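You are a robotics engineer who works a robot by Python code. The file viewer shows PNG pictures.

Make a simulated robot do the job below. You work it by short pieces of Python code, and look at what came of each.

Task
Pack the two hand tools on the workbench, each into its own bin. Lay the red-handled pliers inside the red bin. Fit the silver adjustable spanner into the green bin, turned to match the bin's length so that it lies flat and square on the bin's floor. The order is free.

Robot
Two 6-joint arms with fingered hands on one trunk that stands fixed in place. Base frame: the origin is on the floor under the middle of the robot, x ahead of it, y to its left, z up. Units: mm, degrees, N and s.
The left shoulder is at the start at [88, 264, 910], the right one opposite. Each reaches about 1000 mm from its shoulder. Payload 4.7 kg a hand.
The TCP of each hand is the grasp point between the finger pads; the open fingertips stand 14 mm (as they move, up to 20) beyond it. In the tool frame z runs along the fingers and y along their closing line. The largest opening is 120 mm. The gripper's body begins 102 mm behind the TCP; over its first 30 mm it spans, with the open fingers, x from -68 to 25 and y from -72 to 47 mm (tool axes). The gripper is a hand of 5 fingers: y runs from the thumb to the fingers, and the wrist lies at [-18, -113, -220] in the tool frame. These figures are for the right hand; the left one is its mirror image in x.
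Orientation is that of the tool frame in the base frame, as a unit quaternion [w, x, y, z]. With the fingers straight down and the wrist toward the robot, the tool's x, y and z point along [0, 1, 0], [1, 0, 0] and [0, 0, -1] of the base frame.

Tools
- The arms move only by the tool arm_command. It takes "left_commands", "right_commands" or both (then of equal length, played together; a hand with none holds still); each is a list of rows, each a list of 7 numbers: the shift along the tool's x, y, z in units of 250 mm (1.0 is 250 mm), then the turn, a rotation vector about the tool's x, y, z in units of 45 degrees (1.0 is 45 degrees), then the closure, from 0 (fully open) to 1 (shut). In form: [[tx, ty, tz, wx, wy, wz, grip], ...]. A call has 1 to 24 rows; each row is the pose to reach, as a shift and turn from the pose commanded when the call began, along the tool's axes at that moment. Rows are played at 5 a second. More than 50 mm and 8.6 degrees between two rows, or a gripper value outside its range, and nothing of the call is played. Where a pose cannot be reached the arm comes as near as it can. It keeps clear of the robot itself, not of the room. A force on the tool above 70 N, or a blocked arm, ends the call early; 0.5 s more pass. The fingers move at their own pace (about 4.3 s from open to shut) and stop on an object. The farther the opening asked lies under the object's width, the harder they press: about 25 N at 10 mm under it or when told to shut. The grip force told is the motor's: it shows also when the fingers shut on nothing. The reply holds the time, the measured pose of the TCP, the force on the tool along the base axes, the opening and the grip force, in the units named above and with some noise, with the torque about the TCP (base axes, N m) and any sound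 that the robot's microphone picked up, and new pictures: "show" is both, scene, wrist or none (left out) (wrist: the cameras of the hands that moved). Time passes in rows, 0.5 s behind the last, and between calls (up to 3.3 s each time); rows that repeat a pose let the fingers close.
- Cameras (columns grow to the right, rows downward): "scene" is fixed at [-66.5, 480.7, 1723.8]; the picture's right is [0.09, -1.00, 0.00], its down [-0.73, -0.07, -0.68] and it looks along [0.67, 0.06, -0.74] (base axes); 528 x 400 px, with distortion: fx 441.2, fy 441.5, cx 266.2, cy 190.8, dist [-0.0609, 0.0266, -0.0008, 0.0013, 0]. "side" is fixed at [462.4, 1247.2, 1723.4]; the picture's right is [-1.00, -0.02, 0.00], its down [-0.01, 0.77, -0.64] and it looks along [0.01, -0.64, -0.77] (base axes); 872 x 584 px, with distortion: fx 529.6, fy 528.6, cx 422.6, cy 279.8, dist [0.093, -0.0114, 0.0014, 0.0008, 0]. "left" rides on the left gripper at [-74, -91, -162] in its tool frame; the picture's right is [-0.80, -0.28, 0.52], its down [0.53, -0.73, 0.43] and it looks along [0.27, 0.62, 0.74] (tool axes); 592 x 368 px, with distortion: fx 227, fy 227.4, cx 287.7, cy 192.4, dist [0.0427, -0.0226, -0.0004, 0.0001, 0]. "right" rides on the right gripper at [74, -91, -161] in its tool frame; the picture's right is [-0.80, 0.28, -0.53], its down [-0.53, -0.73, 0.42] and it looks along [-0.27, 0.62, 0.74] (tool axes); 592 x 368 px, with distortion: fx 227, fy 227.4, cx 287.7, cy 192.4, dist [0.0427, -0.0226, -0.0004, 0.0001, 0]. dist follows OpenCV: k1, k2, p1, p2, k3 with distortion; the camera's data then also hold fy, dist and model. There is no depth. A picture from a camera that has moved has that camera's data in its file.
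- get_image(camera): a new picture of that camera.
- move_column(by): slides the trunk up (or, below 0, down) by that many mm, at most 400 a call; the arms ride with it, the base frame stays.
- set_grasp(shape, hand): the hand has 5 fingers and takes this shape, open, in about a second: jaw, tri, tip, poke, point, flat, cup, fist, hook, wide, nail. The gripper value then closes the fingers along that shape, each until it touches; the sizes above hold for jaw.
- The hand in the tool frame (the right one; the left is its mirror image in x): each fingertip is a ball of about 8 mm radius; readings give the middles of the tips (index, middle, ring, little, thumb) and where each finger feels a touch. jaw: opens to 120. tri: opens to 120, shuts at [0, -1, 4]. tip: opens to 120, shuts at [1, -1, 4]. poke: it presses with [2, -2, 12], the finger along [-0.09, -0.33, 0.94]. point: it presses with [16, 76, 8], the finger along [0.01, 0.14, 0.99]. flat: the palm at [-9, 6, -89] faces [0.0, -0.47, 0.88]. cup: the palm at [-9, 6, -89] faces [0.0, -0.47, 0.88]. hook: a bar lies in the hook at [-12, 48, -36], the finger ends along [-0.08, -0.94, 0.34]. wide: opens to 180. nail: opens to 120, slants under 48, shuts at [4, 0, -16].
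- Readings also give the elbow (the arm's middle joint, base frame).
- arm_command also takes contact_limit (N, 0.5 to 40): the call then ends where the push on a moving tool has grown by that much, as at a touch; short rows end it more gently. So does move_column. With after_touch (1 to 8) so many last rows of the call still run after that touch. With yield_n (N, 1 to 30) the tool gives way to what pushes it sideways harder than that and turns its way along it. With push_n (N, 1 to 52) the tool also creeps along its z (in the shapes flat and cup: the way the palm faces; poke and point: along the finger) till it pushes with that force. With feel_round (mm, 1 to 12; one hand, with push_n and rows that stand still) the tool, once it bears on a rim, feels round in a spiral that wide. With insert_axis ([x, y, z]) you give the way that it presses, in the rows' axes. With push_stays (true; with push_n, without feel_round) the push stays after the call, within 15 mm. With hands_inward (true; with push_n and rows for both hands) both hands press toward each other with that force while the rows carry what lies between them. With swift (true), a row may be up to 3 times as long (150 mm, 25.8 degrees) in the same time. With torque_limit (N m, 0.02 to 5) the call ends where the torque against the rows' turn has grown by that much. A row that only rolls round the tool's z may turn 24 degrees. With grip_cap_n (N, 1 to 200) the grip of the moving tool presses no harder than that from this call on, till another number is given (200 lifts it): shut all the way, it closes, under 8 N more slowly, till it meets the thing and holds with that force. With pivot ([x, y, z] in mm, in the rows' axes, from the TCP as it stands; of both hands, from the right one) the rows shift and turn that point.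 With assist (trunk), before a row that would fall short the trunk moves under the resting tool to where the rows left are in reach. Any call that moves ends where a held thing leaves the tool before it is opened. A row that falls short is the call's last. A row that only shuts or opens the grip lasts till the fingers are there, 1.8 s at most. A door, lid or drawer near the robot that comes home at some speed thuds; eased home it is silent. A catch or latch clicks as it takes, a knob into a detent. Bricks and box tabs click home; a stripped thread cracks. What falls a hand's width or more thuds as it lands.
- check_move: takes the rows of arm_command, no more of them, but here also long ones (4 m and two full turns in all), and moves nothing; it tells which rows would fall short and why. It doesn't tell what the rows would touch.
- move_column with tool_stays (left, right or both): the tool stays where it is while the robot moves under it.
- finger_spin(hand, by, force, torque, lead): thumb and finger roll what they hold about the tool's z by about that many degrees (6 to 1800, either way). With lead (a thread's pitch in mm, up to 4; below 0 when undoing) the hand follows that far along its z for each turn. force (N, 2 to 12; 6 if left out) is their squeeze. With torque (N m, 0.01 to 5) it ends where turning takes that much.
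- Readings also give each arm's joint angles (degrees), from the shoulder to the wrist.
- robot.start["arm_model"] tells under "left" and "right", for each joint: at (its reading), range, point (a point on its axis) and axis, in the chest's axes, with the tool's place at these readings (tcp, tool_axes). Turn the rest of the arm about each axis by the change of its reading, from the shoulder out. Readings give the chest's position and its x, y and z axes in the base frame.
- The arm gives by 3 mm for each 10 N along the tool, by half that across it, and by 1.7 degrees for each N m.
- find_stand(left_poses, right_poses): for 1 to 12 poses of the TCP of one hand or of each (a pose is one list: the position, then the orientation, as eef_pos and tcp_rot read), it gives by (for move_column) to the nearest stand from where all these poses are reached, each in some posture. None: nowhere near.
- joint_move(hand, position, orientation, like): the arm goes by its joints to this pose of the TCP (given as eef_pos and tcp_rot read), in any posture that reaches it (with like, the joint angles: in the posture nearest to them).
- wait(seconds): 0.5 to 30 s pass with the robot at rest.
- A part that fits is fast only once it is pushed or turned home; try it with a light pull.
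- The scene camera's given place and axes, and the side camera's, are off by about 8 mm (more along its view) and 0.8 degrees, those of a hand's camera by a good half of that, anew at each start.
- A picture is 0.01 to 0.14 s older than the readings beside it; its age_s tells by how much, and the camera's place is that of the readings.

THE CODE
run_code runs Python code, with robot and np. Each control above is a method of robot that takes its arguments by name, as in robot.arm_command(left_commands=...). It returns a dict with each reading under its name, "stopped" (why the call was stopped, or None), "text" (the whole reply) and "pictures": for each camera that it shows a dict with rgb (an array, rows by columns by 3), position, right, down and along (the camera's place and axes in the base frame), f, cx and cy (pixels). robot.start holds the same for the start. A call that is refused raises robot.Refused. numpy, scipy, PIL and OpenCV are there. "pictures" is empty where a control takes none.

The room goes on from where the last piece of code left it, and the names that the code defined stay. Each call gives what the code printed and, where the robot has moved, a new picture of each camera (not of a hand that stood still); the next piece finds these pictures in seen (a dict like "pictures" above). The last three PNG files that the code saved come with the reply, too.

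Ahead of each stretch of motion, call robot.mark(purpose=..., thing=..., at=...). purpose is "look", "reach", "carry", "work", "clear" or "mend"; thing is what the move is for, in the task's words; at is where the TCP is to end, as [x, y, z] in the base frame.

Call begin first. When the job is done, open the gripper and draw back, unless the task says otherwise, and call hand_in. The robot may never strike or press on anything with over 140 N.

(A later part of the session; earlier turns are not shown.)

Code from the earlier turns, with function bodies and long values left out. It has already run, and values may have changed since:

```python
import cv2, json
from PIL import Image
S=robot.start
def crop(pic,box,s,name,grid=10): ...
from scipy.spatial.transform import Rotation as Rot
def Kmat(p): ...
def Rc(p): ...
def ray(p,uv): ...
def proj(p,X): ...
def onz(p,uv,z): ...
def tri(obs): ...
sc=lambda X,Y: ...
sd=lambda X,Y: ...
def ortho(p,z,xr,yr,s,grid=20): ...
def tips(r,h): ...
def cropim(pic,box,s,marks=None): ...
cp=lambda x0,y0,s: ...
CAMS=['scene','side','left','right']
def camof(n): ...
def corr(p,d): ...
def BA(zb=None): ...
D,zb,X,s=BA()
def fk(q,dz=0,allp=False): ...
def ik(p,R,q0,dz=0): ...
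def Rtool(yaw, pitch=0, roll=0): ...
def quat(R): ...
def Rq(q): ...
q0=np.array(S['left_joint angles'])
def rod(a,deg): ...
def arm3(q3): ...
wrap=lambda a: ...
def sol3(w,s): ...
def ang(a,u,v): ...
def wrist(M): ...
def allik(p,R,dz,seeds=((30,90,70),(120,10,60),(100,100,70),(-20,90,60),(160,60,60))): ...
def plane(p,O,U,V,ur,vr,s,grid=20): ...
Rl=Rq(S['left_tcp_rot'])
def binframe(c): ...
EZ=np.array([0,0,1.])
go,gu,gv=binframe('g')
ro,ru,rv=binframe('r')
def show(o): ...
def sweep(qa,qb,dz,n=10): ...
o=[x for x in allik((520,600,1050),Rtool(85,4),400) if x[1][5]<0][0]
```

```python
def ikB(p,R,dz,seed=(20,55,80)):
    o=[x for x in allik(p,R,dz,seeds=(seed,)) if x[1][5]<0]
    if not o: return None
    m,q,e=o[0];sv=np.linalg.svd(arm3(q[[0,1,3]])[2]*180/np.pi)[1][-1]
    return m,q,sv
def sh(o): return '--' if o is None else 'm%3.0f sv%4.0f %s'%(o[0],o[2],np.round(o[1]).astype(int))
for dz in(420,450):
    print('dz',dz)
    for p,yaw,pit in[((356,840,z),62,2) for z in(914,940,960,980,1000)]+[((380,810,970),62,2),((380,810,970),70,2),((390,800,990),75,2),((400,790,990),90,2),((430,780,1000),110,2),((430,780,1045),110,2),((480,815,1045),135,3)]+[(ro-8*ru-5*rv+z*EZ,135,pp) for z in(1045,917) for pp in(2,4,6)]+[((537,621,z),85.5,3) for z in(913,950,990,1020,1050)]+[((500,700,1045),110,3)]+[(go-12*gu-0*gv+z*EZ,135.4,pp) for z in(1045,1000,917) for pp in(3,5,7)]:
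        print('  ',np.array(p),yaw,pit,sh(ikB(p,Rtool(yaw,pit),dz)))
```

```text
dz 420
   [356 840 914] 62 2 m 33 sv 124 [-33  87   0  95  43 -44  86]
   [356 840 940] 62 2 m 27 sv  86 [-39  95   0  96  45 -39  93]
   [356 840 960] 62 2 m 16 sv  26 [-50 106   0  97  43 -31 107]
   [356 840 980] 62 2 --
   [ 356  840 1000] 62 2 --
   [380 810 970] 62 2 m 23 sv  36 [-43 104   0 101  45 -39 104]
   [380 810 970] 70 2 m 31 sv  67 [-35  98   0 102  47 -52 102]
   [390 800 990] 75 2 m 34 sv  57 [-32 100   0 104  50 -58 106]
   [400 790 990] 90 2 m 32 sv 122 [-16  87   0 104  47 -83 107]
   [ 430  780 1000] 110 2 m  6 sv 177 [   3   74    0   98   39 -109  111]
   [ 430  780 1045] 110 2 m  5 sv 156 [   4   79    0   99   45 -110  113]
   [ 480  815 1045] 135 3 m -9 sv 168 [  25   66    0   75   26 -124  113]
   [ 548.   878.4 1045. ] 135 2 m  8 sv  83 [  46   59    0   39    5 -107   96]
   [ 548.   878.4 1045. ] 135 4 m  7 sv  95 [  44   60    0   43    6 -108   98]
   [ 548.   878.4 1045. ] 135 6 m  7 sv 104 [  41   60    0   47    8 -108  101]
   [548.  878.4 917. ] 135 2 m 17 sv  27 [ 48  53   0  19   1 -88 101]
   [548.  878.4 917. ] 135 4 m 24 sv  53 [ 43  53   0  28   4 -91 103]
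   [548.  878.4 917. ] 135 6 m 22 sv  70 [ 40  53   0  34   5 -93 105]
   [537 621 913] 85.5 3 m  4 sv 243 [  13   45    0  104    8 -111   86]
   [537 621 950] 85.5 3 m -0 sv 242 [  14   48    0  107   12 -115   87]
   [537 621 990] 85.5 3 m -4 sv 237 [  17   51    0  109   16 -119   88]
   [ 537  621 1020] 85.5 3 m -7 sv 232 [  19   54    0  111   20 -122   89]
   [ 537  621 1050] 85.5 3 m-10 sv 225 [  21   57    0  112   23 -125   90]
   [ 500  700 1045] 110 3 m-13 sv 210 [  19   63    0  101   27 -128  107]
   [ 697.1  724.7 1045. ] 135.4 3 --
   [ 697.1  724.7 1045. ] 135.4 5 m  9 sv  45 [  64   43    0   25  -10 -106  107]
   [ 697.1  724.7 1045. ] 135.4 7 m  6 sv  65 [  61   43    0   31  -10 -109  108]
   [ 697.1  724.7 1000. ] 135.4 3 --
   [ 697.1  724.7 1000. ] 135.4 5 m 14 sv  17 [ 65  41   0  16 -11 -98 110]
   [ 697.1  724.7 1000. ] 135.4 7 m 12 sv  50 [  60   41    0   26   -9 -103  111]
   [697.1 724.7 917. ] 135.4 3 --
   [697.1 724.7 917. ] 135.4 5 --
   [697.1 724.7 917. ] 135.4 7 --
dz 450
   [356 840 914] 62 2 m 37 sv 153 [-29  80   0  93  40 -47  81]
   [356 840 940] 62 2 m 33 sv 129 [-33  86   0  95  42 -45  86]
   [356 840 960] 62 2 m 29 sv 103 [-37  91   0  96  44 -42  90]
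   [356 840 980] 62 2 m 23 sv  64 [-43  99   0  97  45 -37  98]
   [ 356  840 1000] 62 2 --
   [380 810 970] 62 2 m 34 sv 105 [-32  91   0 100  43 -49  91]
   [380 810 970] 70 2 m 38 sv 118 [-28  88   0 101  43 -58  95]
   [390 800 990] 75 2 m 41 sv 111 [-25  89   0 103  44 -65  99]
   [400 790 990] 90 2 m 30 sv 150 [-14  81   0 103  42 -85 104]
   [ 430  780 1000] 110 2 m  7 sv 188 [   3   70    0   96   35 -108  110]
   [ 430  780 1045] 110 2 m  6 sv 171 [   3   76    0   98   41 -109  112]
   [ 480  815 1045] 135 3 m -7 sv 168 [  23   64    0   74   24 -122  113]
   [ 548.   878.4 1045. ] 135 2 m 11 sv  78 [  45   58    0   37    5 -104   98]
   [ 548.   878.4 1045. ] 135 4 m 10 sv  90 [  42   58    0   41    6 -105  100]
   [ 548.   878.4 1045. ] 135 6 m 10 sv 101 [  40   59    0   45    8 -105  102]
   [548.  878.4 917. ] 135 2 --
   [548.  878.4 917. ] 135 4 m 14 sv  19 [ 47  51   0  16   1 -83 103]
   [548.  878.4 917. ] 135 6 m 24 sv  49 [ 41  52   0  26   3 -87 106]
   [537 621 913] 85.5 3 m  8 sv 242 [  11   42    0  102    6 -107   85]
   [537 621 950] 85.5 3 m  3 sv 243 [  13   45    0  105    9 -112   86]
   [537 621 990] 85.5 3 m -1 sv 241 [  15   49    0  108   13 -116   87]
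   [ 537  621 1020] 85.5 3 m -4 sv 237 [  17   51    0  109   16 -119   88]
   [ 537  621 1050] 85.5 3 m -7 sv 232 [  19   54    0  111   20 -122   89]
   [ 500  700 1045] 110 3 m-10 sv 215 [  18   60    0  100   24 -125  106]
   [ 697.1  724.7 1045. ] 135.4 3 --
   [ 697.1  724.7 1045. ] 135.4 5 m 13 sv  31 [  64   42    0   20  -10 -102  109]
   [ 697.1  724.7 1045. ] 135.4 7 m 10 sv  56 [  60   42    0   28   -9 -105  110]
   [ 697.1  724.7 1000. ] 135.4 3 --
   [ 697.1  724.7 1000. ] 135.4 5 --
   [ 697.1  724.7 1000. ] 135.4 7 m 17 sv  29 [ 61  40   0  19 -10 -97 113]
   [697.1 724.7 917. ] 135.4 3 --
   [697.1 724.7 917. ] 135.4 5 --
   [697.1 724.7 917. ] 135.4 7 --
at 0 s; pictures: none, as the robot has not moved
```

```python
for nm,yaw,sg,u0 in(('A',135.4,1,-13),('B',-44.6,-1,-17)):
  for dz in(200,280,340,400):
    for v0,roll in((0,0),(sg*8,0),(0,4)):
        print(nm,dz,v0,roll,' | '.join('%d: '%pp+sh(ikB(go+u0*gu+v0*gv+917*EZ,Rtool(yaw,sg*pp,roll),dz)) for pp in(3,5,7,9)))
for dz in(280,340,400):
    for pp in(-3,-7):
        print('B',dz,pp,' | '.join(sh(ikB((533,621,z),Rtool(-94.5,pp),dz)) for z in(913,990,1050)))
```

```text
A 200 0 0 3: m  5 sv  32 [  73   45    0   20  -14 -110  102] | 5: m  1 sv  57 [  69   45    0   29  -13 -114  102] | 7: m -1 sv  74 [  66   45    0   35  -12 -116  103] | 9: m -2 sv  87 [  64   45    0   39  -12 -117  104]
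A 200 8 0 3: m  3 sv  42 [  71   46    0   24  -13 -112  101] | 5: m  0 sv  63 [  68   46    0   31  -12 -115  101] | 7: m -1 sv  78 [  65   46    0   36  -12 -116  102] | 9: m -2 sv  91 [  63   46    0   41  -11 -117  104]
A 200 0 4 3: m  2 sv  48 [  70   47    0   26   -9 -113  102] | 5: m -0 sv  67 [  67   47    0   32   -8 -115  103] | 7: m -2 sv  82 [  65   47    0   37   -7 -117  104] | 9: m -3 sv  94 [  63   47    0   42   -6 -118  105]
A 280 0 0 3: m 11 sv  20 [  69   43    0   16  -12 -104  106] | 5: m  7 sv  51 [  64   43    0   27  -10 -108  107] | 7: m  5 sv  69 [  61   43    0   33  -10 -110  108] | 9: m  4 sv  83 [  59   43    0   38   -9 -111  109]
A 280 8 0 3: m  9 sv  33 [  66   44    0   21  -11 -106  105] | 5: m  6 sv  58 [  62   44    0   29  -10 -109  106] | 7: m  4 sv  74 [  60   44    0   35   -9 -111  107] | 9: m  3 sv  87 [  58   44    0   39   -9 -112  108]
A 280 0 4 3: m  8 sv  44 [  65   44    0   24   -6 -107  106] | 5: m  5 sv  64 [  62   45    0   31   -5 -110  107] | 7: m  4 sv  79 [  59   45    0   36   -4 -111  108] | 9: m  3 sv  92 [  57   45    0   41   -4 -112  110]
A 340 0 0 3: -- | 5: m 15 sv  21 [ 64  41   0  17 -10 -99 110] | 7: m 12 sv  51 [  59   41    0   27   -9 -103  111] | 9: m 10 sv  69 [  57   41    0   33   -9 -105  112]
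A 340 8 0 3: -- | 5: m 14 sv  34 [  62   42    0   21   -9 -101  110] | 7: m 11 sv  58 [  58   42    0   29   -9 -104  111] | 9: m  9 sv  74 [  55   42    0   34   -8 -106  112]
A 340 0 4 3: -- | 5: m 13 sv  46 [  60   42    0   25   -5 -102  110] | 7: m 10 sv  66 [  57   43    0   32   -4 -105  111] | 9: m  9 sv  80 [  55   43    0   37   -4 -106  113]
A 400 0 0 3: -- | 5: -- | 7: -- | 9: m 18 sv  32 [ 58  39   0  20 -10 -94 116]
A 400 8 0 3: -- | 5: -- | 7: -- | 9: m 19 sv  41 [ 56  39   0  24  -9 -96 115]
A 400 0 4 3: -- | 5: -- | 7: m 17 sv  29 [ 59  40   0  19  -5 -94 114] | 9: m 18 sv  54 [ 55  40   0  28  -4 -97 115]
B 200 0 0 3: m 20 sv  35 [ 63  62   0  22  69 -94 -79] | 5: m 22 sv  58 [ 58  63   0  30  72 -93 -76] | 7: m 23 sv  74 [ 54  63   0  36  74 -92 -73] | 9: m 24 sv  86 [ 52  64   0  41  76 -91 -72]
B 200 -8 0 3: m 20 sv  35 [ 63  61   0  22  68 -94 -79] | 5: m 22 sv  58 [ 58  62   0  30  71 -93 -75] | 7: m 23 sv  74 [ 55  63   0  36  73 -92 -73] | 9: m 25 sv  87 [ 52  63   0  41  75 -90 -71]
B 200 0 4 3: m 20 sv  34 [ 64  61   0  22  63 -95 -79] | 5: m 20 sv  58 [ 60  62   0  30  67 -95 -75] | 7: m 21 sv  74 [ 56  62   0  36  69 -94 -73] | 9: m 23 sv  86 [ 53  63   0  40  70 -92 -71]
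B 280 0 0 3: m 18 sv  29 [ 57  59   0  20  71 -88 -84] | 5: m 27 sv  55 [ 52  60   0  29  74 -88 -80] | 7: m 29 sv  72 [ 49  60   0  35  76 -86 -77] | 9: m 31 sv  85 [ 46  61   0  40  77 -84 -75]
B 280 -8 0 3: m 18 sv  29 [ 58  59   0  20  71 -88 -83] | 5: m 27 sv  55 [ 53  59   0  29  74 -87 -79] | 7: m 29 sv  72 [ 49  60   0  35  75 -86 -77] | 9: m 31 sv  85 [ 46  60   0  40  76 -84 -75]
B 280 0 4 3: m 18 sv  31 [ 58  58   0  20  66 -89 -82] | 5: m 26 sv  56 [ 53  59   0  29  69 -89 -78] | 7: m 27 sv  73 [ 50  60   0  35  71 -88 -76] | 9: m 29 sv  86 [ 47  60   0  40  72 -86 -74]
B 340 0 0 3: -- | 5: m 19 sv  34 [ 51  57   0  21  74 -83 -86] | 7: m 28 sv  58 [ 47  58   0  30  76 -82 -83] | 9: m 33 sv  74 [ 44  58   0  35  77 -80 -80]
B 340 -8 0 3: -- | 5: m 19 sv  34 [ 52  57   0  21  73 -83 -86] | 7: m 28 sv  58 [ 47  57   0  30  75 -81 -82] | 9: m 33 sv  74 [ 44  57   0  35  76 -80 -80]
B 340 0 4 3: -- | 5: m 21 sv  38 [ 52  56   0  23  69 -84 -84] | 7: m 29 sv  61 [ 48  57   0  31  71 -83 -81] | 9: m 34 sv  76 [ 45  57   0  36  72 -81 -79]
B 400 0 0 3: -- | 5: -- | 7: m 11 sv  11 [ 51  54   0  13  74 -76 -95] | 9: m 24 sv  48 [ 44  55   0  26  77 -76 -89]
B 400 -8 0 3: -- | 5: -- | 7: m 11 sv  11 [ 52  54   0  13  74 -76 -94] | 9: m 24 sv  48 [ 45  54   0  26  76 -75 -88]
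B 400 0 4 3: -- | 5: -- | 7: m 16 sv  24 [ 50  54   0  18  70 -77 -90] | 9: m 26 sv  53 [ 45  54   0  28  72 -76 -86]
B 280 -3 m  4 sv 156 [  28   66    0   70  100 -111  -93] | m -0 sv 153 [  33   70    0   70  104 -115  -88] | m -5 sv 147 [  39   72    0   69  106 -120  -84]
B 280 -7 m  9 sv 160 [  25   68    0   72  103 -106  -95] | m  5 sv 154 [  30   72    0   73  107 -110  -90] | m  1 sv 148 [  36   74    0   72  109 -114  -86]
B 340 -3 m  7 sv 155 [  25   62    0   67   95 -108  -98] | m  3 sv 156 [  29   67    0   70  101 -112  -92] | m -0 sv 153 [  33   70    0   70  104 -115  -88]
B 340 -7 m 11 sv 160 [  22   64    0   70   98 -104 -100] | m  8 sv 159 [  26   69    0   73  104 -107  -94] | m  5 sv 154 [  30   72    0   73  107 -110  -90]
B 400 -3 m  9 sv 148 [  24   58    0   63   90 -106 -104] | m  6 sv 156 [  26   63    0   68   97 -109  -97] | m  3 sv 156 [  29   67    0   70  101 -112  -92]
B 400 -7 m 14 sv 154 [  21   59    0   66   93 -101 -105] | m 11 sv 160 [  23   65    0   71  100 -104  -98] | m  8 sv 159 [  26   69    0   73  104 -107  -94]
at 0 s; pictures: none, as the robot has not moved
```

```python
Rs=Rtool(-94.5,-6)
pre=np.array([526,615,1015.])
o=ikB(pre,Rs,340);print(sh(o));qpre=o[1]
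sweep(q0,qpre,340,20)
```

```text
m  7 sv 160 [  26   71    0   75  106 -108  -90]
  0.0 [ 330.3  426.  1414.1] wrist [ 216.1  443.1 1634.1] elbow [  19.4  634.4 1454.9]
  0.1 [ 347.5  373.5 1428.4] wrist [ 235.   458.7 1632.9] elbow [  36.2  641.3 1447. ]
  0.1 [ 359.1  328.2 1458.7] wrist [ 254.2  474.6 1629.9] elbow [  52.6  647.7 1438.1]
  0.2 [ 368.7  296.3 1503. ] wrist [ 273.8  490.8 1625. ] elbow [  68.6  653.5 1428. ]
  0.2 [ 380.   282.5 1557. ] wrist [ 293.5  507.2 1618.2] elbow [  84.   658.8 1416.9]
  0.2 [ 396.2  289.7 1614.5] wrist [ 313.3  523.8 1609.4] elbow [  98.8  663.6 1404.8]
  0.3 [ 419.7  318.2 1668.1] wrist [ 333.   540.4 1598.6] elbow [ 113.   667.7 1391.8]
  0.4 [ 451.2  366.1 1710.4] wrist [ 352.6  557.  1585.7] elbow [ 126.5  671.3 1377.8]
  0.4 [ 489.9  429.  1734.7] wrist [ 371.8  573.5 1570.7] elbow [ 139.3  674.3 1363. ]
  0.5 [ 533.8  500.9 1736.1] wrist [ 390.6  589.7 1553.6] elbow [ 151.2  676.6 1347.3]
  0.5 [ 579.4  574.7 1712.3] wrist [ 408.7  605.6 1534.4] elbow [ 162.3  678.3 1330.9]
  0.6 [ 622.6  643.3 1663.6] wrist [ 426.1  621.2 1513.2] elbow [ 172.6  679.4 1313.9]
  0.6 [ 659.3  700.3 1593.2] wrist [ 442.7  636.2 1489.9] elbow [ 181.9  679.8 1296.2]
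  0.7 [ 685.7  740.9 1506.6] wrist [ 458.1  650.6 1464.6] elbow [ 190.3  679.5 1278. ]
  0.7 [ 699.2  762.3 1411.1] wrist [ 472.4  664.2 1437.3] elbow [ 197.7  678.5 1259.3]
  0.8 [ 698.3  764.3 1314.5] wrist [ 485.4  677.1 1408.3] elbow [ 204.1  676.9 1240.2]
  0.8 [ 683.1  748.9 1224.2] wrist [ 496.9  689.  1377.5] elbow [ 209.5  674.5 1220.7]
  0.9 [ 655.   720.4 1146.6] wrist [ 506.9  700.  1345. ] elbow [ 213.9  671.5 1201. ]
  0.9 [ 616.7  684.  1085.8] wrist [ 515.1  709.8 1311.1] elbow [ 217.2  667.7 1181.1]
  1.0 [ 571.4  646.  1043.3] wrist [ 521.6  718.3 1275.7] elbow [ 219.5  663.2 1161.1]
  1.0 [ 522.5  612.1 1018.2] wrist [ 526.1  725.6 1239.2] elbow [ 220.8  658.  1141.1]
at 0 s; pictures: none, as the robot has not moved
```

```python
def flip(q):
    q=np.array(q,float);q[4]=wrap(q[4]+180);q[5]=-q[5];q[6]=wrap(q[6]+180);return q
def dev(qa,qb,dz):
    ps=np.array([fk(qa+(qb-qa)*t,dz)[0] for t in np.linspace(0,1,41)]);a,b=ps[0],ps[-1]
    t=np.clip((ps-a)@(b-a)/((b-a)@(b-a)),0,1)
    return 'dev %.0f len %.0f straight %.0f sink %.0f'%(np.linalg.norm(ps-a-t[:,None]*(b-a),axis=1).max(),np.linalg.norm(np.diff(ps,axis=0),axis=1).sum(),np.linalg.norm(b-a),min(a[2],b[2])-ps[:,2].min())
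pre=np.array([515,605,1070.]);o=ikB(pre,Rtool(-94.5,-7),340);print(sh(o));qpre=flip(o[1])
print('1',dev(q0,qpre,340));sweep(q0,qpre,340)
o=ikB(go-17*gu+6*gv+1060*EZ,Rtool(-44.6,-6),450);qg=flip(o[1]);print(qg)
for p,yaw,pit in(((360,800,985),62,0),((370,760,1020),62,0),((380,740,1050),62,0),((380,740,1050),75,0),((400,720,1060),62,0)):
    o=ikB(p,Rtool(yaw,pit),450);print(p,yaw,sh(o))
    if o: print(' 2',dev(qg,o[1],450),'| 3',dev(q0,o[1],450))
```

```text
m  8 sv 157 [  27   76    0   79  113 -107  -86]
1 dev 139 len 541 straight 424 sink 0
  0.0 [ 330.3  426.  1414.1] wrist [ 216.1  443.1 1634.1] elbow [  19.4  634.4 1454.9]
  0.1 [ 363.4  423.2 1413.5] wrist [ 251.5  471.6 1630. ] elbow [  49.6  646.4 1440. ]
  0.2 [ 401.7  428.7 1411.1] wrist [ 287.8  501.3 1619.6] elbow [  78.1  656.8 1421.4]
  0.3 [ 442.8  444.  1402.6] wrist [ 324.2  531.5 1602.6] elbow [ 104.7  665.4 1399.3]
  0.4 [ 482.9  468.8 1383.8] wrist [ 359.9  562.  1578.6] elbow [ 128.9  672.2 1374. ]
  0.5 [ 517.2  500.2 1352.3] wrist [ 394.1  592.  1547.6] elbow [ 150.4  677.1 1345.8]
  0.6 [ 541.5  533.7 1307.8] wrist [ 426.   621.1 1509.6] elbow [ 168.8  679.9 1315.1]
  0.7 [ 552.8  564.5 1252.7] wrist [ 454.4  648.6 1464.8] elbow [ 184.1  680.6 1282.3]
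  0.8 [ 550.   587.8 1191.7] wrist [ 478.7  674.  1413.6] elbow [ 196.   679.2 1247.9]
  0.9 [ 534.9  600.7 1130.3] wrist [ 497.9  696.6 1356.5] elbow [ 204.4  675.4 1212.2]
  1.0 [ 511.5  602.1 1073.2] wrist [ 511.3  715.8 1294.2] elbow [ 209.2  669.4 1175.8]
[  48.8   59.4    0.    30.  -104.3   85.    99.1]
(360, 800, 985) 62 m 22 sv  44 [-44 102   0 104  41 -43 106]
 2 dev 173 len 548 straight 346 sink 0 | 3 dev 306 len 1119 straight 652 sink 0
(370, 760, 1020) 62 --
(380, 740, 1050) 62 --
(380, 740, 1050) 75 --
(400, 720, 1060) 62 --
at 0 s; pictures: none, as the robot has not moved
```

```python
def brief(r):
    print('t',r['t'],'stopped',r['stopped'])
    for k in('left_eef_pos','left_tcp_rot','left_force','left_torque','left_grip_width','left_grasp_force','left_fingertips','left_joint angles','chest position'): print(' ',k,r.get(k))
    for k in r:
        if k not in S: print('  *',k,r[k])
robot.mark(purpose='reach',thing='silver adjustable spanner',at=[533,621,914])
r=robot.set_grasp(shape='tri',hand='left');brief(r)
r=robot.move_column(by=340);brief(r)
r=robot.joint_move(hand='left',position=pre.tolist(),orientation=quat(Rtool(-94.5,-7)),like=qpre.tolist());print(r['text'])
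```

```text
t 0.9 stopped None
  left_eef_pos [333.8, 428.7, 1071.1]
  left_tcp_rot [-0.001, 0.706, 0.708, -0.001]
  left_force [-0.4, 0.2, -0.3]
  left_torque [0.01, 0.0, -0.04]
  left_grip_width 118.3
  left_grasp_force 0.0
  left_fingertips [[-10.4, 67.8, 3.6], [9.9, 67.7, 4.8], [30.7, -9.9, -60.0], [44.3, -9.6, -67.2], [0.1, -69.1, 2.2]]
  left_joint angles [55.1, 121.8, 0.0, 119.7, -57.3, 90.9, -139.6]
  chest position [2.5, 3.1, 900.5]
t 5.6 stopped None
  left_eef_pos [333.2, 428.1, 1410.1]
  left_tcp_rot [-0.001, 0.707, 0.707, -0.001]
  left_force [-0.9, 0.4, 0.0]
  left_torque [-0.01, -0.03, 0.01]
  left_grip_width 118.3
  left_grasp_force 0.1
  left_fingertips [[-10.4, 67.8, 3.6], [9.9, 67.7, 4.8], [30.2, -9.4, -65.1], [43.2, -9.8, -73.4], [0.1, -69.1, 2.2]]
  left_joint angles [55.7, 121.3, 0.0, 120.0, -57.4, 91.4, -139.2]
  chest position [3.8, 4.0, 1240.3]
t: 13.8
left_eef_pos: [516.0, 604.0, 1070.0]
left_tcp_rot: [0.004, 0.997, -0.037, 0.06]
left_force: [-0.1, -0.2, -0.1]
left_torque: [-0.03, 0.01, -0.01]
left_grip_width: 118.3
left_grasp_force: 0.0
left_shape: tri
left_fingertips: [[-10.4, 67.8, 3.6], [9.9, 67.7, 4.8], [30.2, -9.4, -65.1], [43.2, -9.8, -73.4], [0.1, -69.1, 2.2]]
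left_joint angles: [26.6, 76.3, 0.0, 79.6, -67.0, 106.5, 94.4]
left_elbow: [205.1, 668.5, 1177.9]
right_eef_pos: [698.4, 132.6, 1469.3]
right_tcp_rot: [0.0, 0.707, 0.708, -0.001]
right_force: [-0.2, 0.1, 0.0]
right_torque: [0.04, -0.03, -0.01]
right_grip_width: 119.5
right_grasp_force: 0.1
right_shape: jaw
right_fingertips: [[6.9, 67.0, 4.1], [-12.9, 68.4, 5.2], [-32.8, 69.3, -0.6], [-50.9, 67.0, -22.1], [0.3, -69.2, 3.4]]
right_joint angles: [121.3, -1.1, 0.0, 32.7, 11.6, -111.3, 33.3]
right_elbow: [417.6, -59.4, 1457.6]
trunk travel left (down, up): [-717.0, 223.0]
chest position: [4.8, 3.8, 1240.0]
chest axes: [[1.0, 0.0, -0.004], [0.0, 1.0, -0.0033], [0.004, 0.0033, 1.0]]
at 14 s; pictures: scene, right, left, side
```

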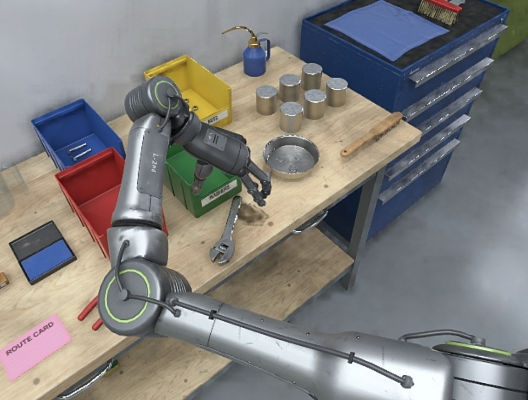

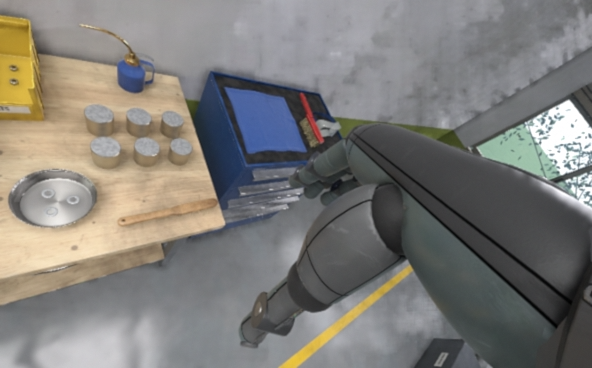

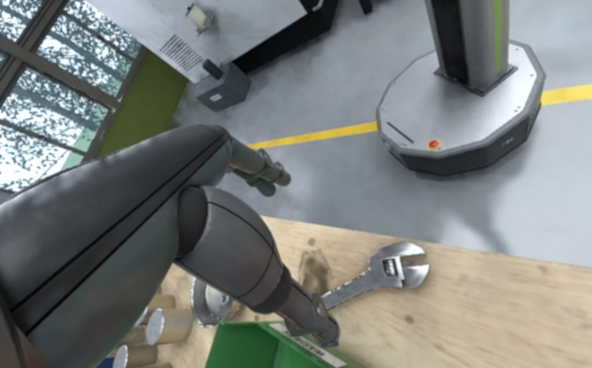

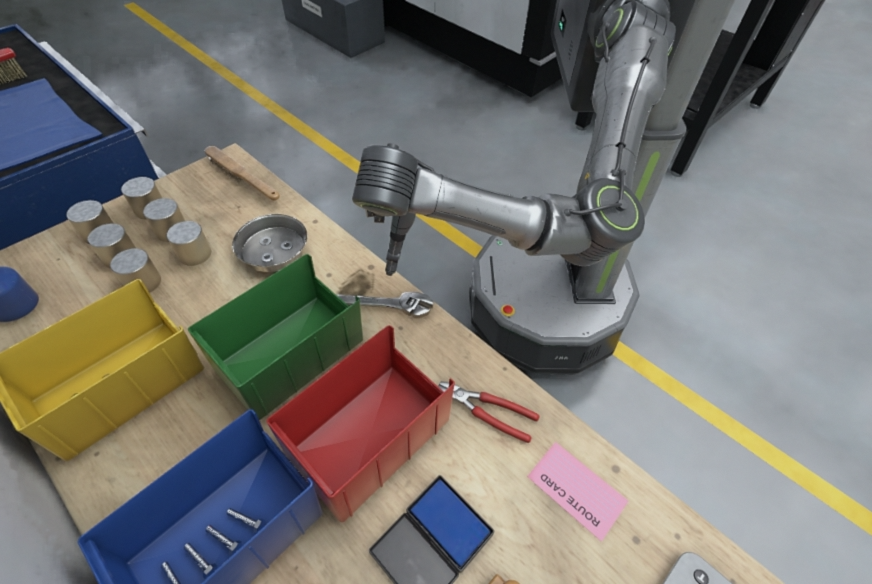

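```python
V1=dict(seen);r1=r
cc=lambda pics:{c:corr(pics[c],D[i]) for i,c in enumerate(CAMS) if c in pics}
C1=cc(V1);T=tips(r1,'left')[[0,1,4]]
Image.fromarray(np.hstack([cropim(C1['side'],(340,200,440,290),6,T),cropim(C1['scene'],(180,130,280,220),6,T)])).save('a.png')
Image.fromarray(cropim(C1['left'],(100,200,590,368),3,np.array([X[k] for k in X]))).save('b.png')
Image.fromarray(np.vstack([ortho(c,909,(420,680),(560,700),4) for c in(C1['left'],C1['scene'])])).save('c.png')
for k in('k1','k2','k3','k4','worm','gFR','c1','c6'): print(k,(proj(C1['left'],X[k])[0]-[100,200]+.5)*3)
```

```text
k1 [931.3 363. ]
k2 [1603.6  267.3]
k3 [636.9 128.4]
k4 [544.5 244.7]
worm [874.9 201.4]
gFR [365.1 375.4]
c1 [165.3 381.5]
c6 [ 97.7 566.3]
at 14 s; pictures: a.png, b.png, c.png
```

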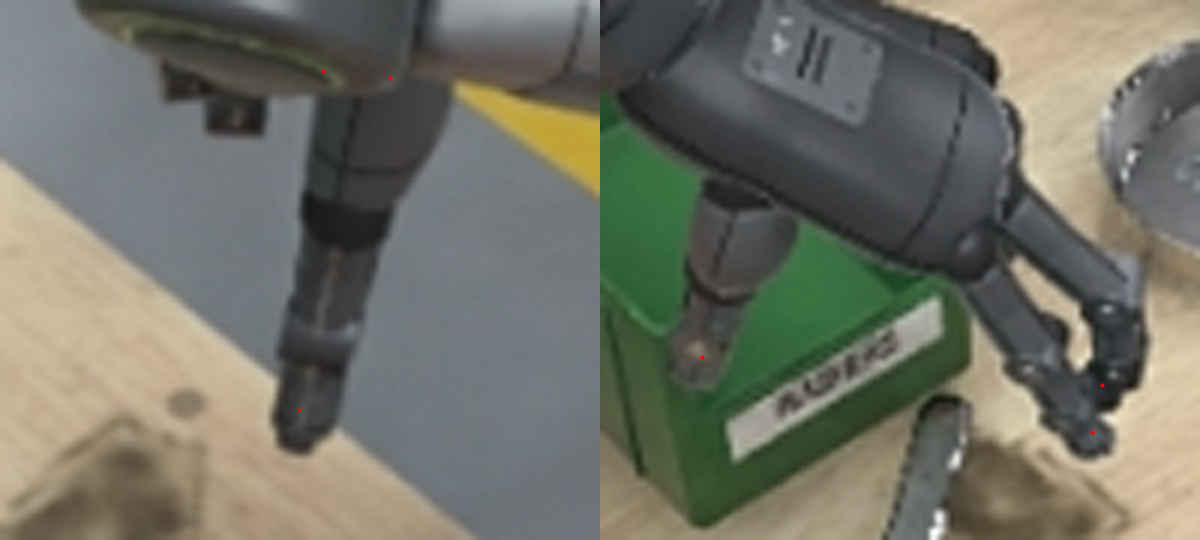

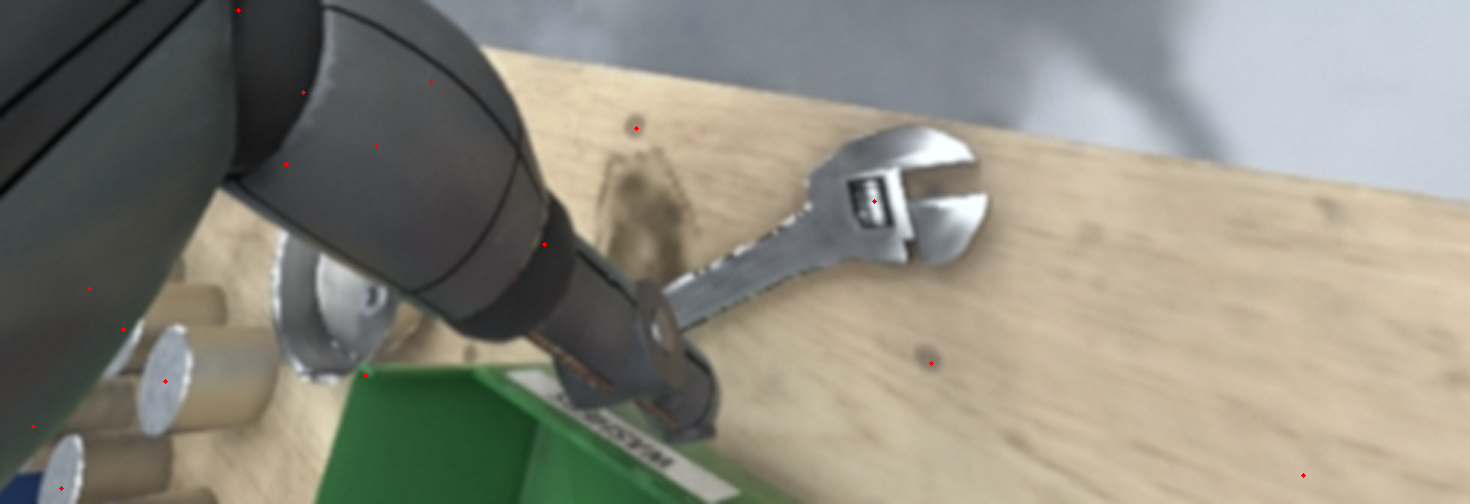

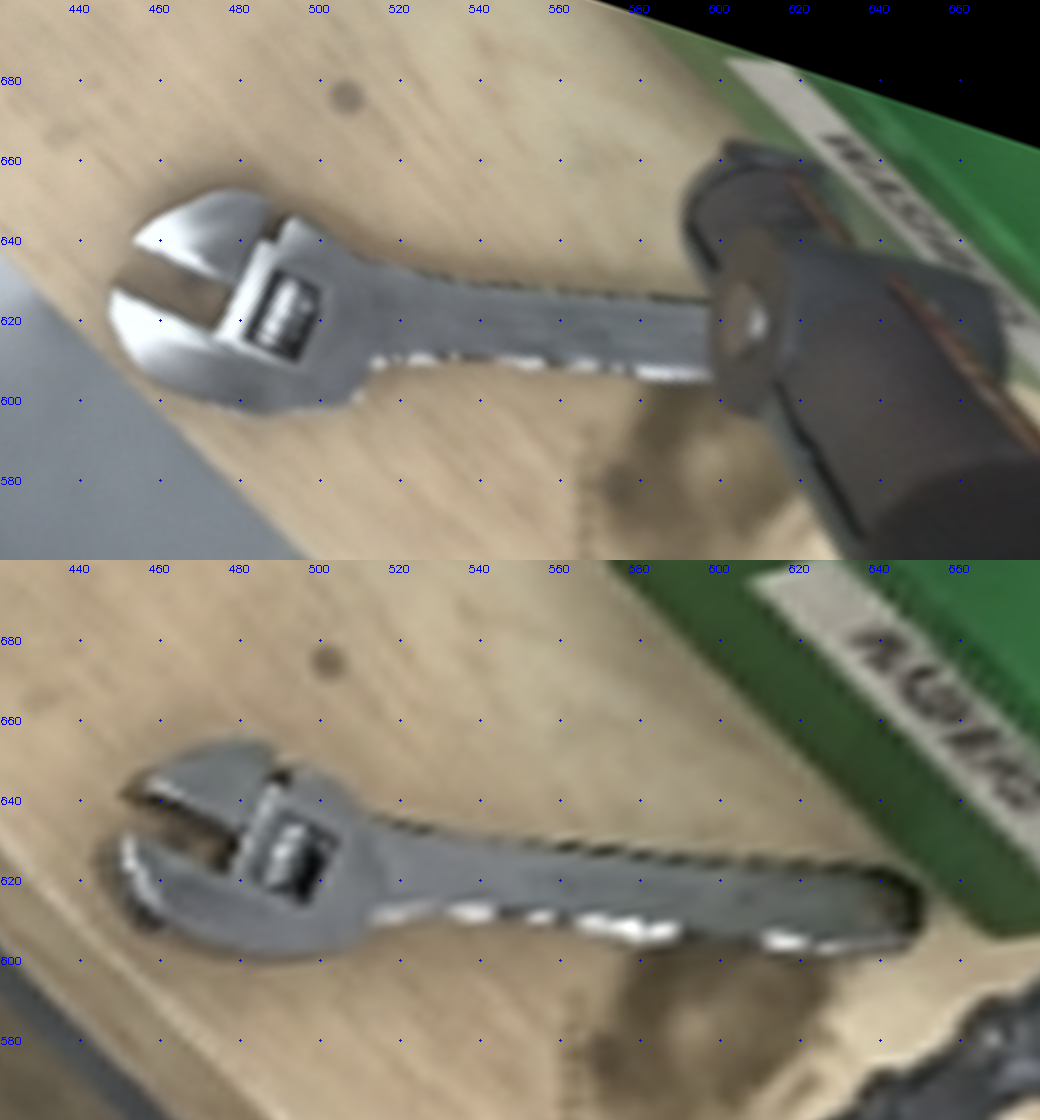

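```python
from scipy.spatial.transform import Slerp
def pose(r): return np.array(r['left_eef_pos'],float),Rq(r['left_tcp_rot'])
def rows_from(base,poses,grip):
    p0,R0=base;g=np.broadcast_to(grip,len(poses))
    return [[*(R0.T@(np.array(p)-p0)/250).tolist(),*(np.degrees(Rot.from_matrix(R0.T@R).as_rotvec())/45).tolist(),float(gi)] for (p,R),gi in zip(poses,g)]
ss=lambda t:(lambda t:t*t*(3-2*t))(np.clip(t,0,1))
def slerp(Ra,Rb,t): return Ra@Rot.from_rotvec(Rot.from_matrix(Ra.T@Rb).as_rotvec()*t).as_matrix()
p0,R0=pose(r);Rs=Rtool(-94.3,-5);pg=np.array([535,620.3,928])
N=14;path=[]
for i in range(1,N+1):
    t=i/N;p=p0+(pg-p0)*ss(t);p[:2]=(p0+(pg-p0)*ss(t/0.85))[:2];path.append((p,slerp(R0,Rs,ss(t))))
rows=rows_from((p0,R0),path,0.67)
ck=robot.check_move(left_commands=rows);print(ck['text'])
if 'short' not in ck['text'] or 'no row' in ck['text'].lower():
    r=robot.arm_command(left_commands=rows);brief(r)
```

```text
every row is in reach
left fingertips at the last pose, as now bent (base frame): [[519.0, 555.0, 923.0], [539.0, 553.0, 924.0], [559.0, 629.0, 996.0], [571.0, 629.0, 1005.0], [540.0, 690.0, 926.0]]
t 17.0 stopped None
  left_eef_pos [534.7, 621.1, 929.1]
  left_tcp_rot [0.0, 0.998, -0.038, 0.046]
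  left_force [-0.1, 0.2, 0.2]
  left_torque [0.0, 0.02, -0.03]
  left_grip_width 38.7
  left_grasp_force 0.1
  left_fingertips [[-10.3, 28.1, 5.4], [9.3, 28.6, 4.4], [30.5, -7.7, -66.0], [43.2, -9.8, -73.4], [0.4, -28.6, 3.9]]
  left_joint angles [24.1, 64.2, 0.0, 69.7, -81.9, 105.9, 82.3]
  chest position [5.1, 3.8, 1240.0]
  * left joints allow a turn about the tool's z of [10.0, -80.0]
at 17 s; pictures: scene, left, side
```

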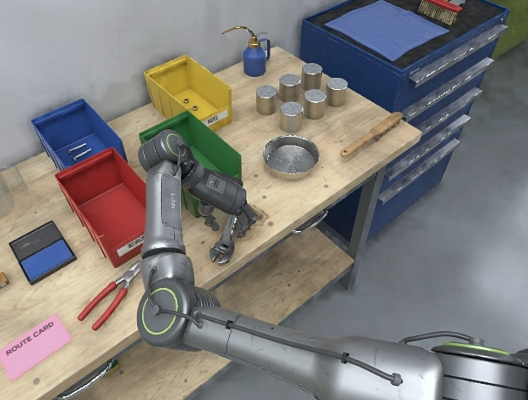

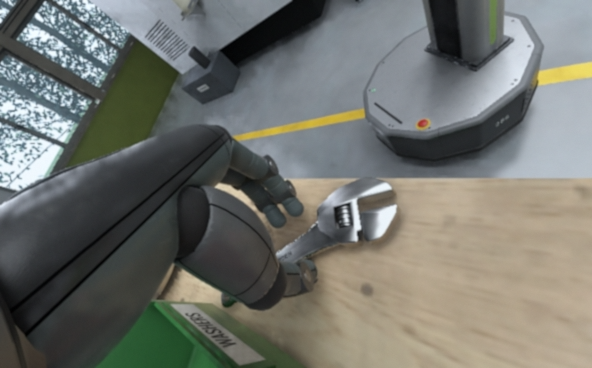

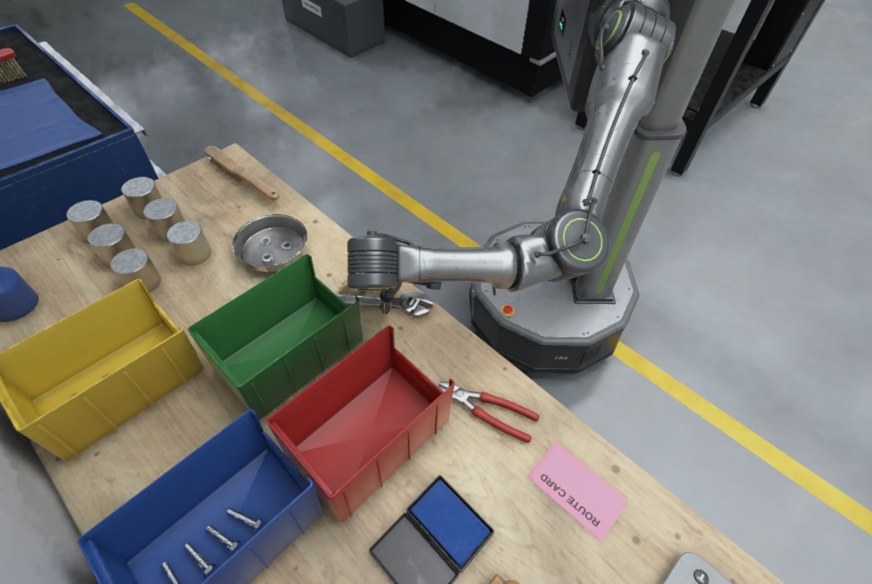

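```python
V2=dict(seen);r2=r;C2=cc(V2);T=tips(r2,'left')[[0,1,4]];print(T)
Image.fromarray(cropim(C2['left'],(130,140,480,368),4,np.vstack([T,[X[k] for k in X]]))).save('a.png')
im=ortho(C2['left'],909,(420,680),(560,700),4)
for t in T: cv2.circle(im,(int((t[0]-420)*4),int((700-t[1])*4)),34,(255,0,0),1)
Image.fromarray(np.vstack([im,ortho(C1['left'],909,(420,680),(560,700),4)])).save('b.png')
```

```text
[[522.8 593.8 922.7]
 [542.2 591.9 925.5]
 [537.6 649.6 925.4]]
at 17 s; pictures: a.png, b.png
```

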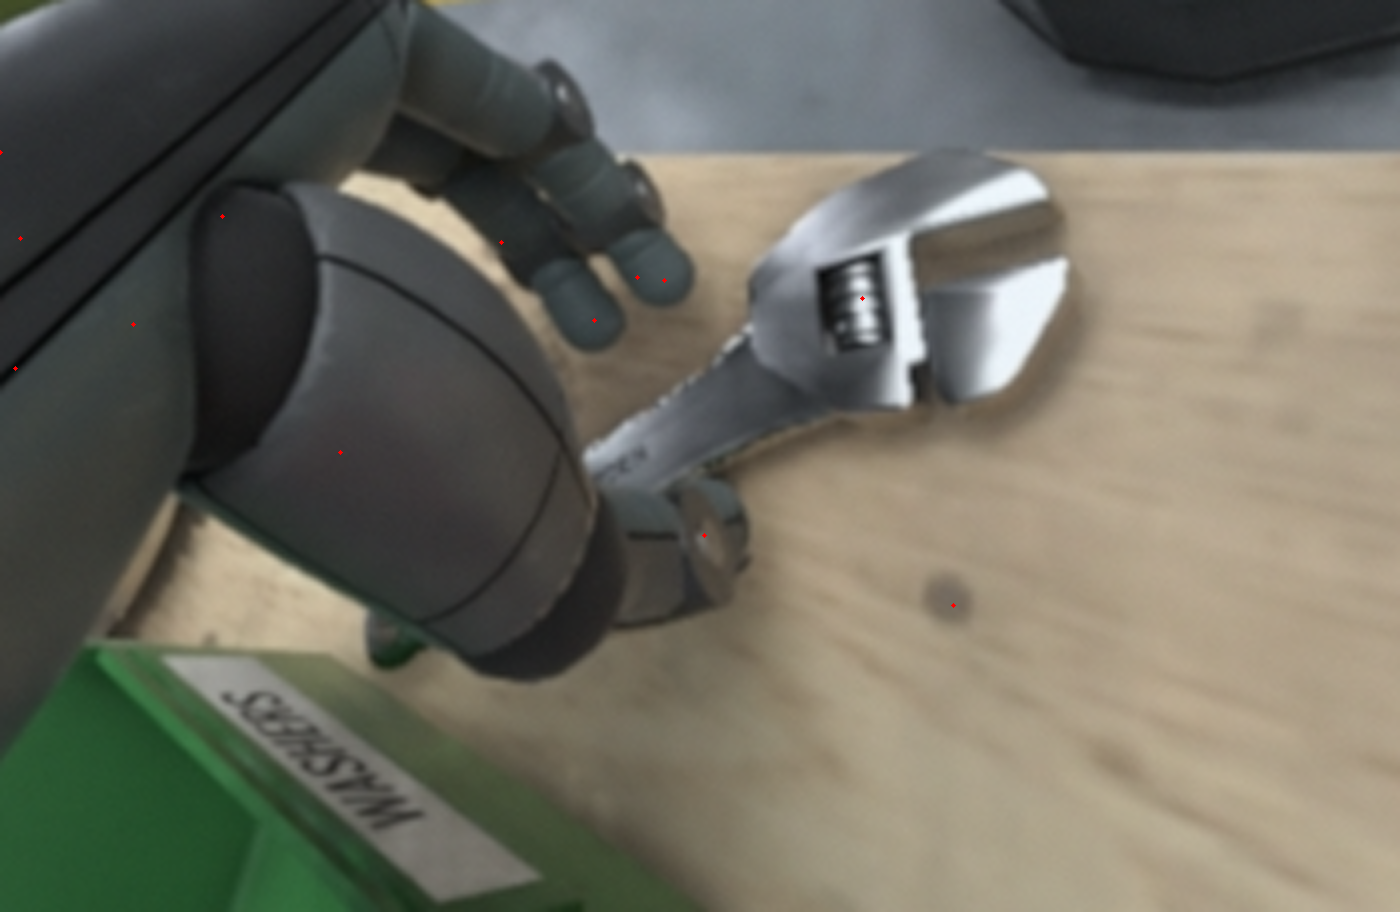

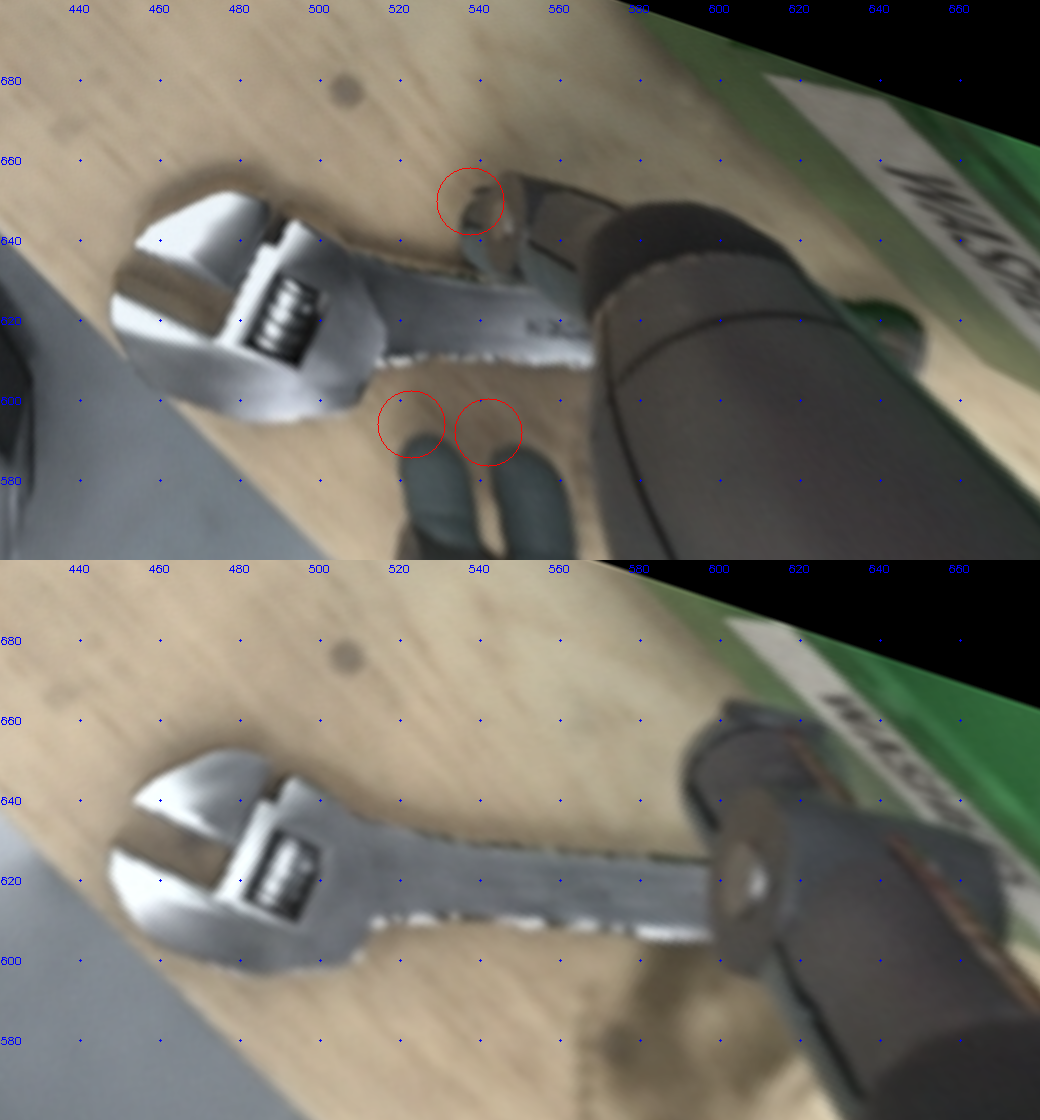

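```python
p0,R0=pose(r);Rs=Rtool(-93.8,-2.5,-0.5)
path=[(np.array([536.3,620.5,924]),slerp(R0,Rs,.5)),(np.array([537.5,620,919]),Rs)]+[(np.array([537.5,620,z]),Rs) for z in(916.5,915,914,913,912,911,910)]
r=robot.arm_command(left_commands=rows_from((p0,R0),path,0.67),contact_limit=3);brief(r);print(tips(r,'left'))
```

```text
t 18.8 stopped stopped in row 6 (left hand): the force on the tool changed by as much as was asked; the commanded pose now lies on the row's line, as far along as the tool got
  left_eef_pos [537.1, 619.1, 914.6]
  left_tcp_rot [0.006, 0.999, -0.035, 0.018]
  left_force [-0.4, -0.1, 1.5]
  left_torque [0.06, 0.04, -0.01]
  left_grip_width 40.3
  left_grasp_force 0.1
  left_fingertips [[-10.3, 28.1, 5.4], [9.3, 28.6, 4.4], [30.5, -7.7, -66.0], [43.2, -9.8, -73.4], [0.7, -29.2, 2.9]]
  left_joint angles [26.3, 61.8, 0.0, 65.9, -85.1, 109.0, 82.5]
  chest position [4.9, 3.6, 1240.0]
  * left_touch [None, None, None, None, [-5.3, -33.2, 14.2]]
  * left joints allow a turn about the tool's z of [0.0, -80.0]
  * stopped in row 6 (left hand) the force on the tool changed by as much as was asked; the commanded pose now lies on the row's line, as far along as the tool got
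[[525.1 591.7 909.1]
 [544.5 589.9 910.8]
 [565.7 625.5 981.6]
 [578.2 626.8 989.4]
 [540.  648.1 911.4]]
at 19 s; pictures: scene, left, side
```

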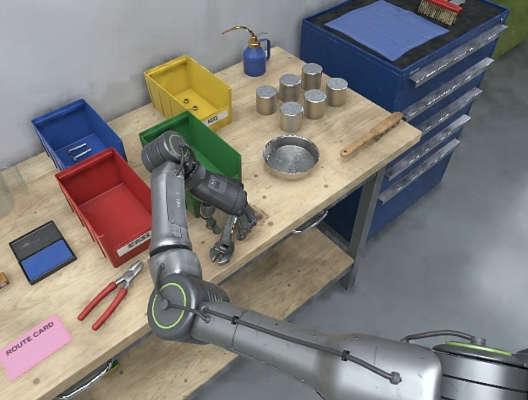

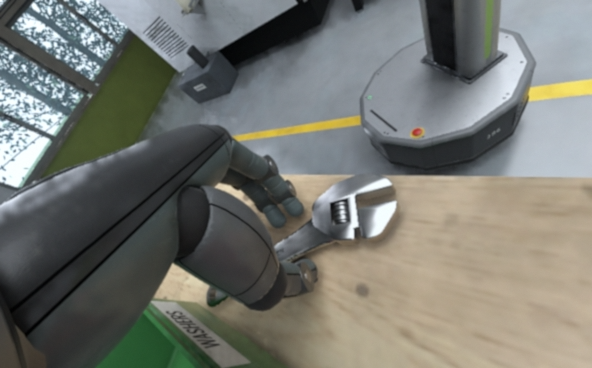

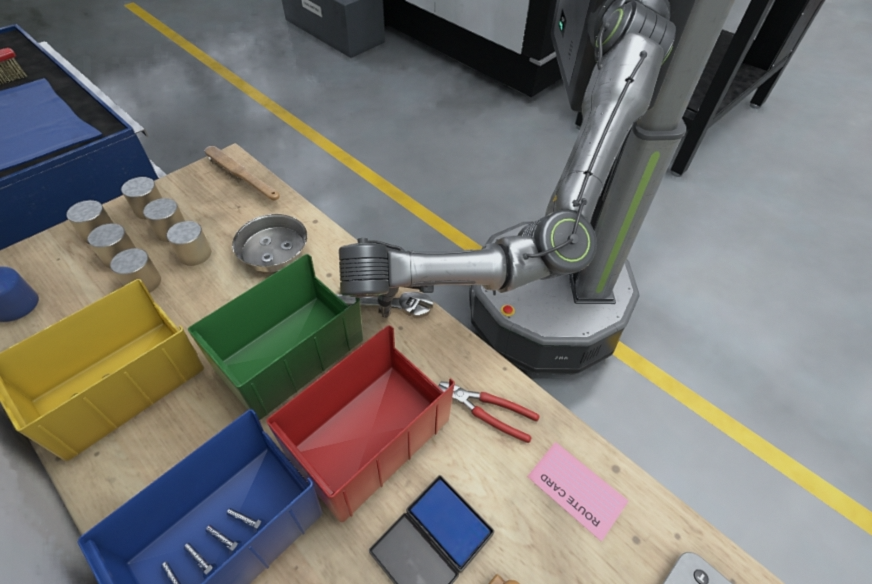

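```python
r=robot.arm_command(left_commands=[[0,0,0.5/250,0,0,0,1.0]]*6);brief(r);print(tips(r,'left'))
p,R=pose(r)
for t in r.get('left_touch',[]):
    if t is not None: print(p+R@t)
```

```text
t 21.6 stopped None
  left_eef_pos [534.8, 619.4, 919.3]
  left_tcp_rot [0.008, 0.999, -0.034, 0.019]
  left_force [1.4, -2.0, 10.7]
  left_torque [-0.01, 0.09, 0.08]
  left_grip_width 10.6
  left_grasp_force 24.9
  left_fingertips [[-9.7, 9.1, 2.4], [11.1, 11.2, 3.0], [30.7, -5.9, -78.0], [44.2, -6.8, -84.1], [0.5, -11.8, 0.6]]
  left_joint angles [26.5, 62.0, 0.0, 65.8, -84.7, 109.2, 82.7]
  chest position [5.2, 2.9, 1239.9]
  * left_mean force [0.64, -1.64, 10.24]
  * left_touch [[-11.9, 6.9, 10.4], [14.2, 8.0, 11.4], None, None, [5.4, -13.0, 10.6]]
  * right_mean force [-0.11, 0.08, -0.01]
  * left joints allow a turn about the tool's z of [0.0, -80.0]
[[ 524.6  610.9  916.7]
 [ 545.2  607.4  916.9]
 [ 562.9  624.6  998.3]
 [ 576.2  624.6 1004.9]
 [ 536.1  631.1  918.5]]
[522.9 613.1 908.6]
[548.8 610.3 908.6]
[541.5 631.8 908.7]
at 22 s; pictures: scene, left, side
```

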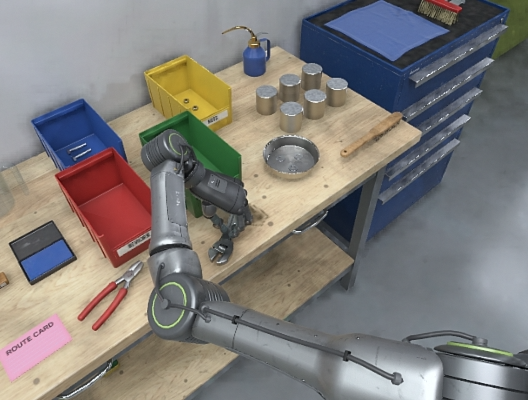

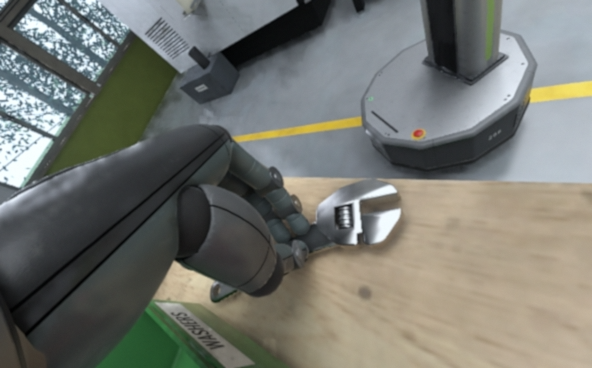

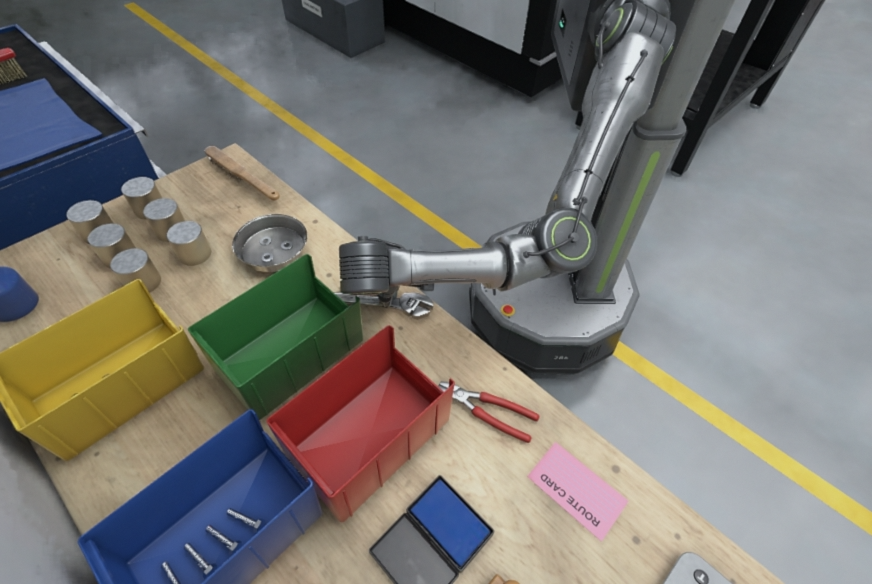

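```python
robot.mark(purpose='mend',thing='silver adjustable spanner',at=[531,621,930])
base=(np.array([537.3,619.6,914.0]),Rs)
Rn=Rtool(-94.3,-5)
path=[(np.array([537,619.6,921]),Rs),(np.array([535,620,927]),slerp(Rs,Rn,.5)),(np.array([531,621,930]),Rn)]
r=robot.arm_command(left_commands=rows_from(base,path,0.72));brief(r)
r=robot.set_grasp(shape='nail',hand='left');brief(r)
```

```text
t 22.8 stopped None
  left_eef_pos [531.1, 620.7, 929.9]
  left_tcp_rot [0.001, 0.998, -0.04, 0.042]
  left_force [-0.7, 0.0, 0.2]
  left_torque [-0.03, -0.01, 0.01]
  left_grip_width 32.0
  left_grasp_force 0.0
  left_fingertips [[-9.6, 24.5, 5.0], [11.0, 24.9, 4.9], [29.7, -7.5, -67.8], [43.9, -8.5, -75.2], [0.1, -26.8, 3.8]]
  left_joint angles [23.8, 64.6, 0.0, 70.3, -81.5, 106.2, 82.9]
  chest position [4.4, 4.1, 1239.2]
  * left joints allow a turn about the tool's z of [10.0, -80.0]
t 23.7 stopped None
  left_eef_pos [530.8, 620.5, 930.1]
  left_tcp_rot [0.001, 0.998, -0.04, 0.042]
  left_force [0.4, 0.0, -0.1]
  left_torque [0.01, -0.02, 0.0]
  left_grip_width 109.8
  left_grasp_force 0.1
  left_fingertips [[-1.7, 68.1, 2.7], [10.6, -4.1, -51.6], [29.9, -9.1, -65.0], [43.2, -9.4, -73.3], [0.0, -69.8, 2.1]]
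  left_joint angles [23.8, 64.6, 0.0, 70.2, -81.4, 106.2, 83.0]
  chest position [4.3, 4.0, 1239.2]
at 24 s; pictures: scene, left, side
```

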